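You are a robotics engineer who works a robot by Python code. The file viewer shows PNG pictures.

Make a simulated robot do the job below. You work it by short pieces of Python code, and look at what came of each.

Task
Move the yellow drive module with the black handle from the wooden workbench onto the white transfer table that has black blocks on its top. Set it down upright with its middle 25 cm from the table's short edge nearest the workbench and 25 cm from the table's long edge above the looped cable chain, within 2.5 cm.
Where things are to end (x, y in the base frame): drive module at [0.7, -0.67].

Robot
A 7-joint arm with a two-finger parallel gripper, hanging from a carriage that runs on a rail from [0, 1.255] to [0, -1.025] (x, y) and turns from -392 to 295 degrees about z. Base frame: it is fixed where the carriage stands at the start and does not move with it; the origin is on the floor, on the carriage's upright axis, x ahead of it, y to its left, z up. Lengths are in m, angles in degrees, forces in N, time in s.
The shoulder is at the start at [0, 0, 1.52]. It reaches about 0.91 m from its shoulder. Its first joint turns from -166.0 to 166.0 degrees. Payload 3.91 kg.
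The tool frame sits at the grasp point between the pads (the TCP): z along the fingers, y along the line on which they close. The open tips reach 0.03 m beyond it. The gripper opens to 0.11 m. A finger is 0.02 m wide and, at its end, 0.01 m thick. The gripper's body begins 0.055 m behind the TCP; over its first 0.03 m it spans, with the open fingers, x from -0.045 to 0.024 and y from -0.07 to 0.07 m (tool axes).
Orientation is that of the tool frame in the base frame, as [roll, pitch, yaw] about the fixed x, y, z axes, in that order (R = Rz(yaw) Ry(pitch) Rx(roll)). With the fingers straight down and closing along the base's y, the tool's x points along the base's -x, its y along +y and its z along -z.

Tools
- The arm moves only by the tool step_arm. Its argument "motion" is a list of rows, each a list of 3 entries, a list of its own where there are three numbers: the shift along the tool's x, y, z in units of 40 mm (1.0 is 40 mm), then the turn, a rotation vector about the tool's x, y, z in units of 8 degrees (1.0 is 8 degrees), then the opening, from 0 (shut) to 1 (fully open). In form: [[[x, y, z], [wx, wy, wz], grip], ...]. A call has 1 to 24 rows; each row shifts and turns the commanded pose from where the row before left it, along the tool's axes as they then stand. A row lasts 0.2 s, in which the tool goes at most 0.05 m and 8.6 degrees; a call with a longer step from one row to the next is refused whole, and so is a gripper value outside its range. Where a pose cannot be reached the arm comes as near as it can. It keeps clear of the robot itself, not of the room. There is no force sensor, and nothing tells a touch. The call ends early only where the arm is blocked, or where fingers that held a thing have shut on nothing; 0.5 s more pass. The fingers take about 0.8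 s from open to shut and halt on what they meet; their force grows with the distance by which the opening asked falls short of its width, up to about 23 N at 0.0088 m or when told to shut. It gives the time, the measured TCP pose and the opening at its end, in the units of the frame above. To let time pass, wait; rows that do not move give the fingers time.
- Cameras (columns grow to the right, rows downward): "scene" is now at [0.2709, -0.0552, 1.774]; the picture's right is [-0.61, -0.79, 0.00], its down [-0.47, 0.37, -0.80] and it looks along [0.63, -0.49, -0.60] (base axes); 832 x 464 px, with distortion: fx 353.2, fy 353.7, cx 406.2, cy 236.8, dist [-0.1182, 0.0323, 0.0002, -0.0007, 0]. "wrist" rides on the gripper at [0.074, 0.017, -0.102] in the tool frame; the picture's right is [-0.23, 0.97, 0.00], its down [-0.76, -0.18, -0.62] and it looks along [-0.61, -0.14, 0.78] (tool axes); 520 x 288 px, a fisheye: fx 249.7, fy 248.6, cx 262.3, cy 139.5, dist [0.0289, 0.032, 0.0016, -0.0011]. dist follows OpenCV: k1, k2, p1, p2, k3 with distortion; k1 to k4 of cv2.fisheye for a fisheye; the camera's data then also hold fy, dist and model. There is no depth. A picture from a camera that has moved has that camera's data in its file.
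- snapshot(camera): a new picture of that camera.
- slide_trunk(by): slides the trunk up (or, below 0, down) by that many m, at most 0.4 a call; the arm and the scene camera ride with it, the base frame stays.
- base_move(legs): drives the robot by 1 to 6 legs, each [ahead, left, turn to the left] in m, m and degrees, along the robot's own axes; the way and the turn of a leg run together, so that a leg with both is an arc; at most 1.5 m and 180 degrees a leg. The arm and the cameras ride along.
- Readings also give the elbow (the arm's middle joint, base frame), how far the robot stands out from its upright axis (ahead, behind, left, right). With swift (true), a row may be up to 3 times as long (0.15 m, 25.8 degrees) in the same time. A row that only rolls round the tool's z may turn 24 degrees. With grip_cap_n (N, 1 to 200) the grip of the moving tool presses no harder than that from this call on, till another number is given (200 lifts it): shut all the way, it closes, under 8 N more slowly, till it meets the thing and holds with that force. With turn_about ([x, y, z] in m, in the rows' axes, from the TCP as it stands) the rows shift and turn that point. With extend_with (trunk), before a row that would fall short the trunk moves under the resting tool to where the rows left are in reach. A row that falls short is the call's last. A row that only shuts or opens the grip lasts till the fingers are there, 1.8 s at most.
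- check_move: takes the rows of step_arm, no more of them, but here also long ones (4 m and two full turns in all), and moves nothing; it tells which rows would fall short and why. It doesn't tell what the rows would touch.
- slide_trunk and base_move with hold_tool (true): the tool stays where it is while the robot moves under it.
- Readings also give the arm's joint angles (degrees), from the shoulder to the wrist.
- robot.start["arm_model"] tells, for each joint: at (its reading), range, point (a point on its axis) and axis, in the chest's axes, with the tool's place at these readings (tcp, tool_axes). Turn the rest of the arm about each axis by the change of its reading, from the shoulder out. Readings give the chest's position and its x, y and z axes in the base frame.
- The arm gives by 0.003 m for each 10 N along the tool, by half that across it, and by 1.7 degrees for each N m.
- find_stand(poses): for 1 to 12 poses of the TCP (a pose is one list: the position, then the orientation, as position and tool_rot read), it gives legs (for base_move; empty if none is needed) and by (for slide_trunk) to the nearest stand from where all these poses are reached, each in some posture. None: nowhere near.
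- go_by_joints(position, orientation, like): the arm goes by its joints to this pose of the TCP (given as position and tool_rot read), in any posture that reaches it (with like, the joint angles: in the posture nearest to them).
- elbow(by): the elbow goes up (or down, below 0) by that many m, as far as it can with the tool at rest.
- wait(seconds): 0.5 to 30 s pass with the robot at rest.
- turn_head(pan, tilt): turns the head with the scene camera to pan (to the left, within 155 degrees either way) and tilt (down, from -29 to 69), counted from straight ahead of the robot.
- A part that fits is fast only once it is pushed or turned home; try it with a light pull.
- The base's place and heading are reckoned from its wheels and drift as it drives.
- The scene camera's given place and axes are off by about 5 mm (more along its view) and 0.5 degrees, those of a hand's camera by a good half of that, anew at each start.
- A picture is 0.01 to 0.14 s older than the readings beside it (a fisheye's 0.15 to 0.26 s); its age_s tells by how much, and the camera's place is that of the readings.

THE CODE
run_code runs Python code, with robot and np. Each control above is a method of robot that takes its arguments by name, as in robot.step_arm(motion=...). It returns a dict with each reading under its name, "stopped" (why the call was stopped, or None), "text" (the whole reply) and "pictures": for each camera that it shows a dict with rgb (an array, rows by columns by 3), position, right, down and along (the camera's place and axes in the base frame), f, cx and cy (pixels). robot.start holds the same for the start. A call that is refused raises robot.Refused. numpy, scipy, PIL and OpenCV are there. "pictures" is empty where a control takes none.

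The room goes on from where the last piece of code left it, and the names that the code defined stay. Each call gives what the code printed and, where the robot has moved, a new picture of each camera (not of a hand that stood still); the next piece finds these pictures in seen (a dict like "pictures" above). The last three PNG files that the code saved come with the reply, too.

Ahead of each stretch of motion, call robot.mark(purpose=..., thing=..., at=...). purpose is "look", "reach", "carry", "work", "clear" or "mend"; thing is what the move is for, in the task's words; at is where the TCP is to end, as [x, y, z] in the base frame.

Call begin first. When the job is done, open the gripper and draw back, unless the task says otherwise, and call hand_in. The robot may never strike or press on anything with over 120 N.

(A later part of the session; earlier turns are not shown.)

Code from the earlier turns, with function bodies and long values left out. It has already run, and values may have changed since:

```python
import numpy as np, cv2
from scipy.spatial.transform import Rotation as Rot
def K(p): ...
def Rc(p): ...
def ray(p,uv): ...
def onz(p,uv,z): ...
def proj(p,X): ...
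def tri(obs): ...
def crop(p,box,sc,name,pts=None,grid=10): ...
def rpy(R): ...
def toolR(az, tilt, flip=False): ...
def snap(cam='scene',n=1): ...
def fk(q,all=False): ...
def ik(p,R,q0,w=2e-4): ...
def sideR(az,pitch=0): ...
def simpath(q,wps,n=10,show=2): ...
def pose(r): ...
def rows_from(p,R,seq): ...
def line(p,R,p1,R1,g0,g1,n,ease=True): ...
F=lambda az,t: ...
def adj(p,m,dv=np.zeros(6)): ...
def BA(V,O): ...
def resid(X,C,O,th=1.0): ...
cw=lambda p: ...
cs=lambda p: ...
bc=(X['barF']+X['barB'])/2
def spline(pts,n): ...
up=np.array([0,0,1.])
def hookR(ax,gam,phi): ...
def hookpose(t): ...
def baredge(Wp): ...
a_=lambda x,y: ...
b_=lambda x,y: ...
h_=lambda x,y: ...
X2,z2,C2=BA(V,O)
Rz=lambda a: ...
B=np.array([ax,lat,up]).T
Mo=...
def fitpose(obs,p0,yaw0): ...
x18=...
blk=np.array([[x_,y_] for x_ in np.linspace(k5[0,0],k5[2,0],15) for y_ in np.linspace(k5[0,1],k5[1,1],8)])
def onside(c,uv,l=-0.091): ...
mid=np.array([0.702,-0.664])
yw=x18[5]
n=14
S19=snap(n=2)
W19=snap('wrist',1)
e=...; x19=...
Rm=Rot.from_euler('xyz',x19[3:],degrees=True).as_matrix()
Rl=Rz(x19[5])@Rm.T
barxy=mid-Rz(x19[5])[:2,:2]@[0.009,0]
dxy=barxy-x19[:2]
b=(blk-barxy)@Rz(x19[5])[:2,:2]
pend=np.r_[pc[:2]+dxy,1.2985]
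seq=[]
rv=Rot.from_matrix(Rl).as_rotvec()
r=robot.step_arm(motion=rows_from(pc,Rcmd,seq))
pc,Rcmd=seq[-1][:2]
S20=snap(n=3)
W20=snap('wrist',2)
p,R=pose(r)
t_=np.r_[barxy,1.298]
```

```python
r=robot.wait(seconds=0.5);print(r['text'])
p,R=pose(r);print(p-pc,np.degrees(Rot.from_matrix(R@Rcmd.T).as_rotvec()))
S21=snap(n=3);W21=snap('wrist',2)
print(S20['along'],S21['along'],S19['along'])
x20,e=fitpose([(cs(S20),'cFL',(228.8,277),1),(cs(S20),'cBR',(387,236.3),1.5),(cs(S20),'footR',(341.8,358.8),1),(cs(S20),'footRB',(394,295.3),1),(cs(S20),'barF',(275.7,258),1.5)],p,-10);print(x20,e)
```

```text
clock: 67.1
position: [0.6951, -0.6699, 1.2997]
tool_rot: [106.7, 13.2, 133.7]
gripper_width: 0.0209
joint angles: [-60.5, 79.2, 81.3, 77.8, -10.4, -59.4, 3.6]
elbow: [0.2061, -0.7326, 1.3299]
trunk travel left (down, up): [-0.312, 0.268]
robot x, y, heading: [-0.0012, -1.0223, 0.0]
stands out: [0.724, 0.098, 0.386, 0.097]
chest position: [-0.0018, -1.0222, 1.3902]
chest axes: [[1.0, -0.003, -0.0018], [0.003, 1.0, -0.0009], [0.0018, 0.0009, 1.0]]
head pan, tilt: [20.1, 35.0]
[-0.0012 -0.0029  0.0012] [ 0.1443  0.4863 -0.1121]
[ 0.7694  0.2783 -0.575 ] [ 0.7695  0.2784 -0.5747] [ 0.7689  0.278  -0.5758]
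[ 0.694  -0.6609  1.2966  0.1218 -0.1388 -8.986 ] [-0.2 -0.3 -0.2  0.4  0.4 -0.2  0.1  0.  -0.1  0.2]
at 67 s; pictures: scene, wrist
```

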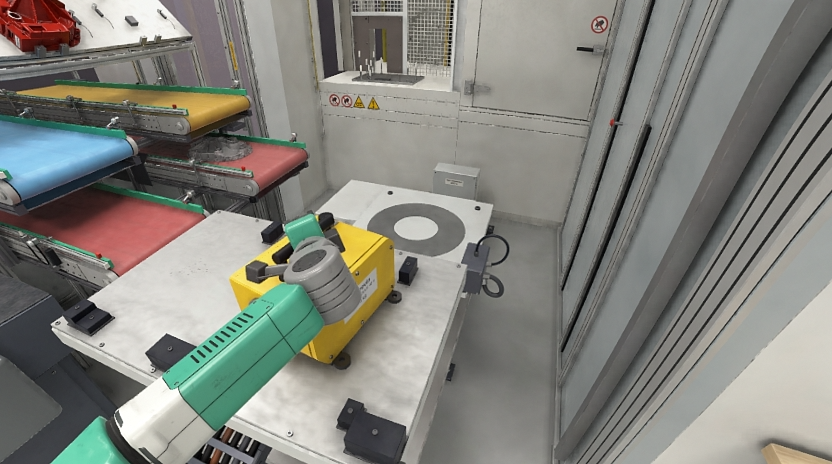

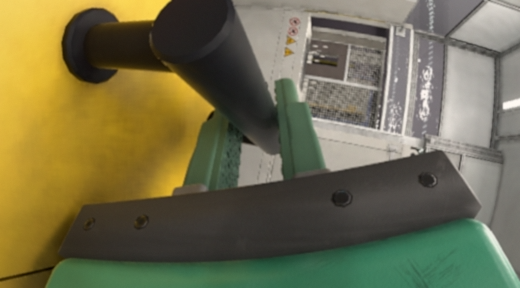

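```python
zt_=Rcmd[:,2]
endp=np.array([0.61,-0.85,1.42])
pts,t=spline([pc,pc-0.03*zt_,pc-0.06*zt_,endp],10)
seq=[(pc,Rcmd,0.36)]+[(a,Rcmd,0.36+0.64*np.clip((np.linalg.norm(a-pc)-0.09)/0.12,0,1)) for a in pts]
for a,_,g in seq:print((Rcmd.T@(a-pc)).round(3),round(g,2))
ck=robot.check_move(motion=rows_from(pc,Rcmd,seq))['text'];print(ck);assert ck.startswith('every')
assert all(abs((Rcmd.T@(a-pc))[1])<0.003 for a,_,g in seq if np.linalg.norm(a-pc)<0.055)
robot.mark(purpose="clear",thing="yellow drive module",at=endp.tolist())
r=robot.step_arm(motion=rows_from(pc,Rcmd,seq));print(r['text']);pc=seq[-1][0]
S22=snap(n=4)
crop(S22,(180,190,480,430),4,'a.png',grid=20,pts=proj(cs(S22),[x20[:3]+Rz(x20[5])@Mo[k] for k in('footRB','footR','barF','barB','cFL','cFR','cBL','cBR','tip','postF')]+[X2[k] for k in('tscrew','bscrew','s4','k4','k5')]))
```

```text
[0. 0. 0.] 0.36
[-0.     0.    -0.016] 0.36
[ 0.    -0.    -0.037] 0.36
[-0.     0.    -0.063] 0.36
[-0.006  0.003 -0.09 ] 0.36
[-0.017  0.008 -0.116] 0.51
[-0.033  0.015 -0.141] 0.66
[-0.052  0.023 -0.163] 0.8
[-0.071  0.031 -0.183] 0.94
[-0.087  0.038 -0.198] 1.0
[-0.099  0.043 -0.21 ] 1.0
every row is in reach
clock: 70.1
position: [0.6133, -0.8505, 1.4211]
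tool_rot: [106.4, 13.9, 133.5]
gripper_width: 0.1096
joint angles: [-57.3, 87.0, 74.4, 108.1, -17.3, -94.6, 0.6]
elbow: [0.2221, -0.7401, 1.3817]
joints allow a turn about the tool's z of: [90.0, -320.0]
trunk travel left (down, up): [-0.312, 0.268]
robot x, y, heading: [-0.0012, -1.0222, 0.0]
stands out: [0.645, 0.098, 0.358, 0.098]
chest position: [0.0007, -1.0205, 1.3916]
chest axes: [[1.0, -0.0029, 0.0], [0.0029, 1.0, 0.0], [0.0, 0.0, 1.0]]
head pan, tilt: [20.1, 35.0]
at 70 s; pictures: scene, wrist, a.png
```

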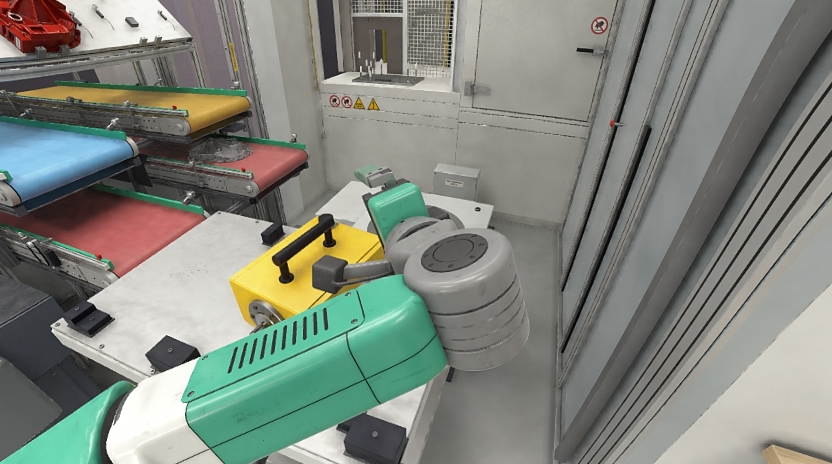

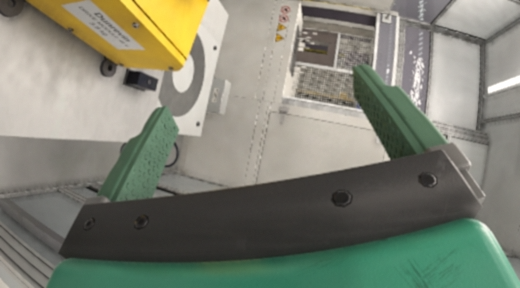

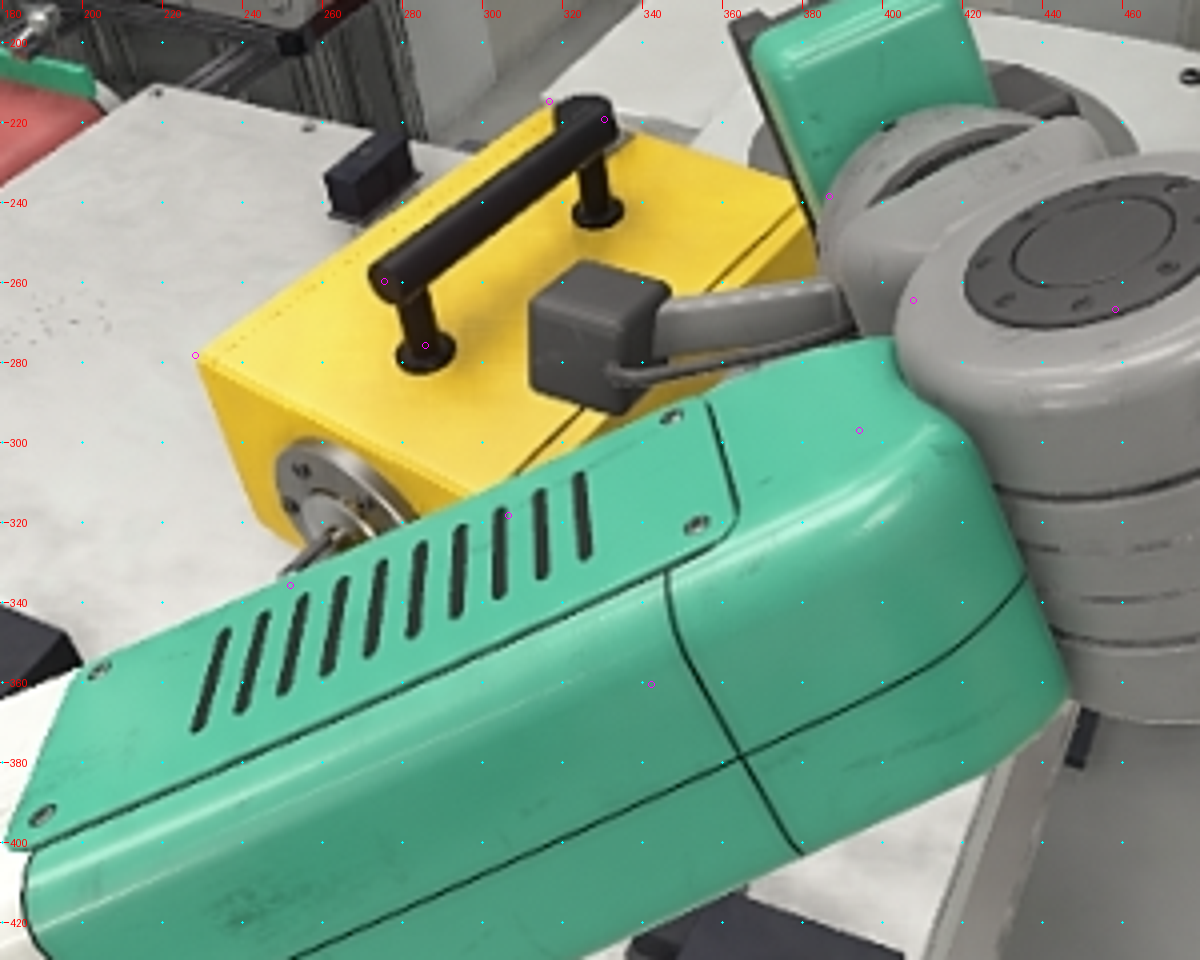

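```python
W22=snap('wrist',3)
xf,e=fitpose([(cs(S22),'cFL',(228,279),1),(cs(S22),'barF',(275.5,260),1.5),(cs(S22),'postF',(285.7,276.3),1),(cs(S22),'barB',(330,219),1.5),(cs(S22),'bTL',(254.7,307),1),(cs(S22),'bL',(252,315.3),1),(cw(W22),'footRB',(108.5,67.5),1.5)],x20[:3],-9);print(xf,e)
for nm,a in(('handle centre',0),('housing centre',0.018)):
    c=xf[:2]+Rz(xf[5])[:2,:2]@[a,0];print(nm,c,'from long edge',round(c[0]-0.4535,3),'from short edge',round(c[1]+0.910,3),'from given',np.linalg.norm(c-[0.7,-0.67]).round(3))
crop(W22,(0,0,240,150),6,'a.png',grid=20,pts=proj(cw(W22),[xf[:3]+Rz(xf[5])@Mo[k] for k in('footRB','footR','cBR')]+[X2['k5']]))
```

```text
[ 0.6932 -0.6612  1.2973 -0.2354 -0.1354 -8.556 ] [ 0.4  0.1  0.1  0.1  0.3 -0.3  0.2  0.1 -0.5 -0.2 -0.2  0.4  0.2 -0.1]
handle centre [ 0.6932 -0.6612] from long edge 0.24 from short edge 0.249 from given 0.011
housing centre [ 0.711  -0.6639] from long edge 0.257 from short edge 0.246 from given 0.013
at 70 s; pictures: a.png
```

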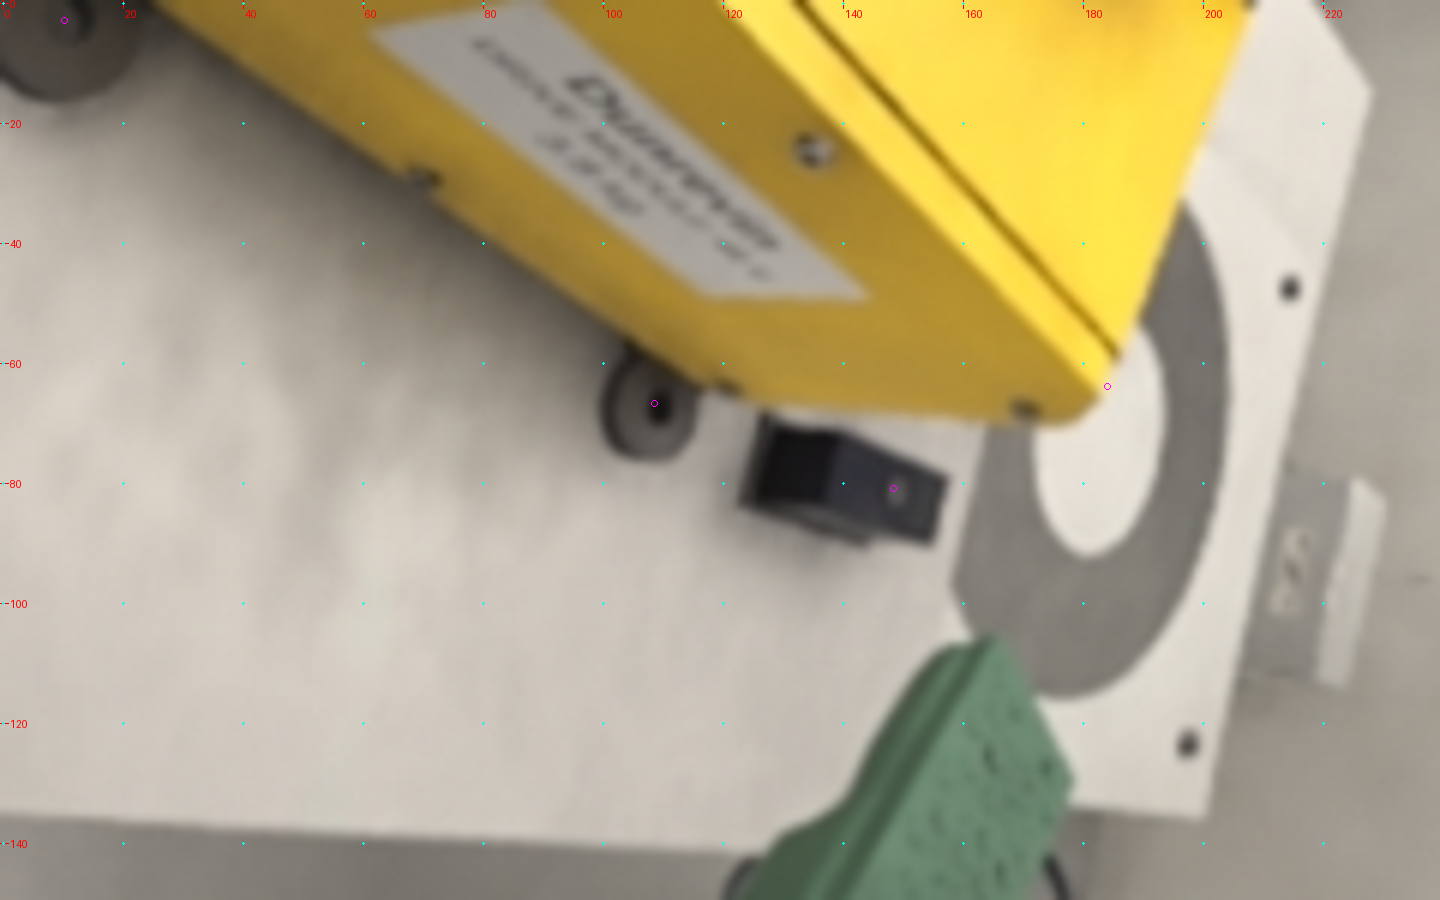

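Request:
hand_in()

```text
Handed in.
```

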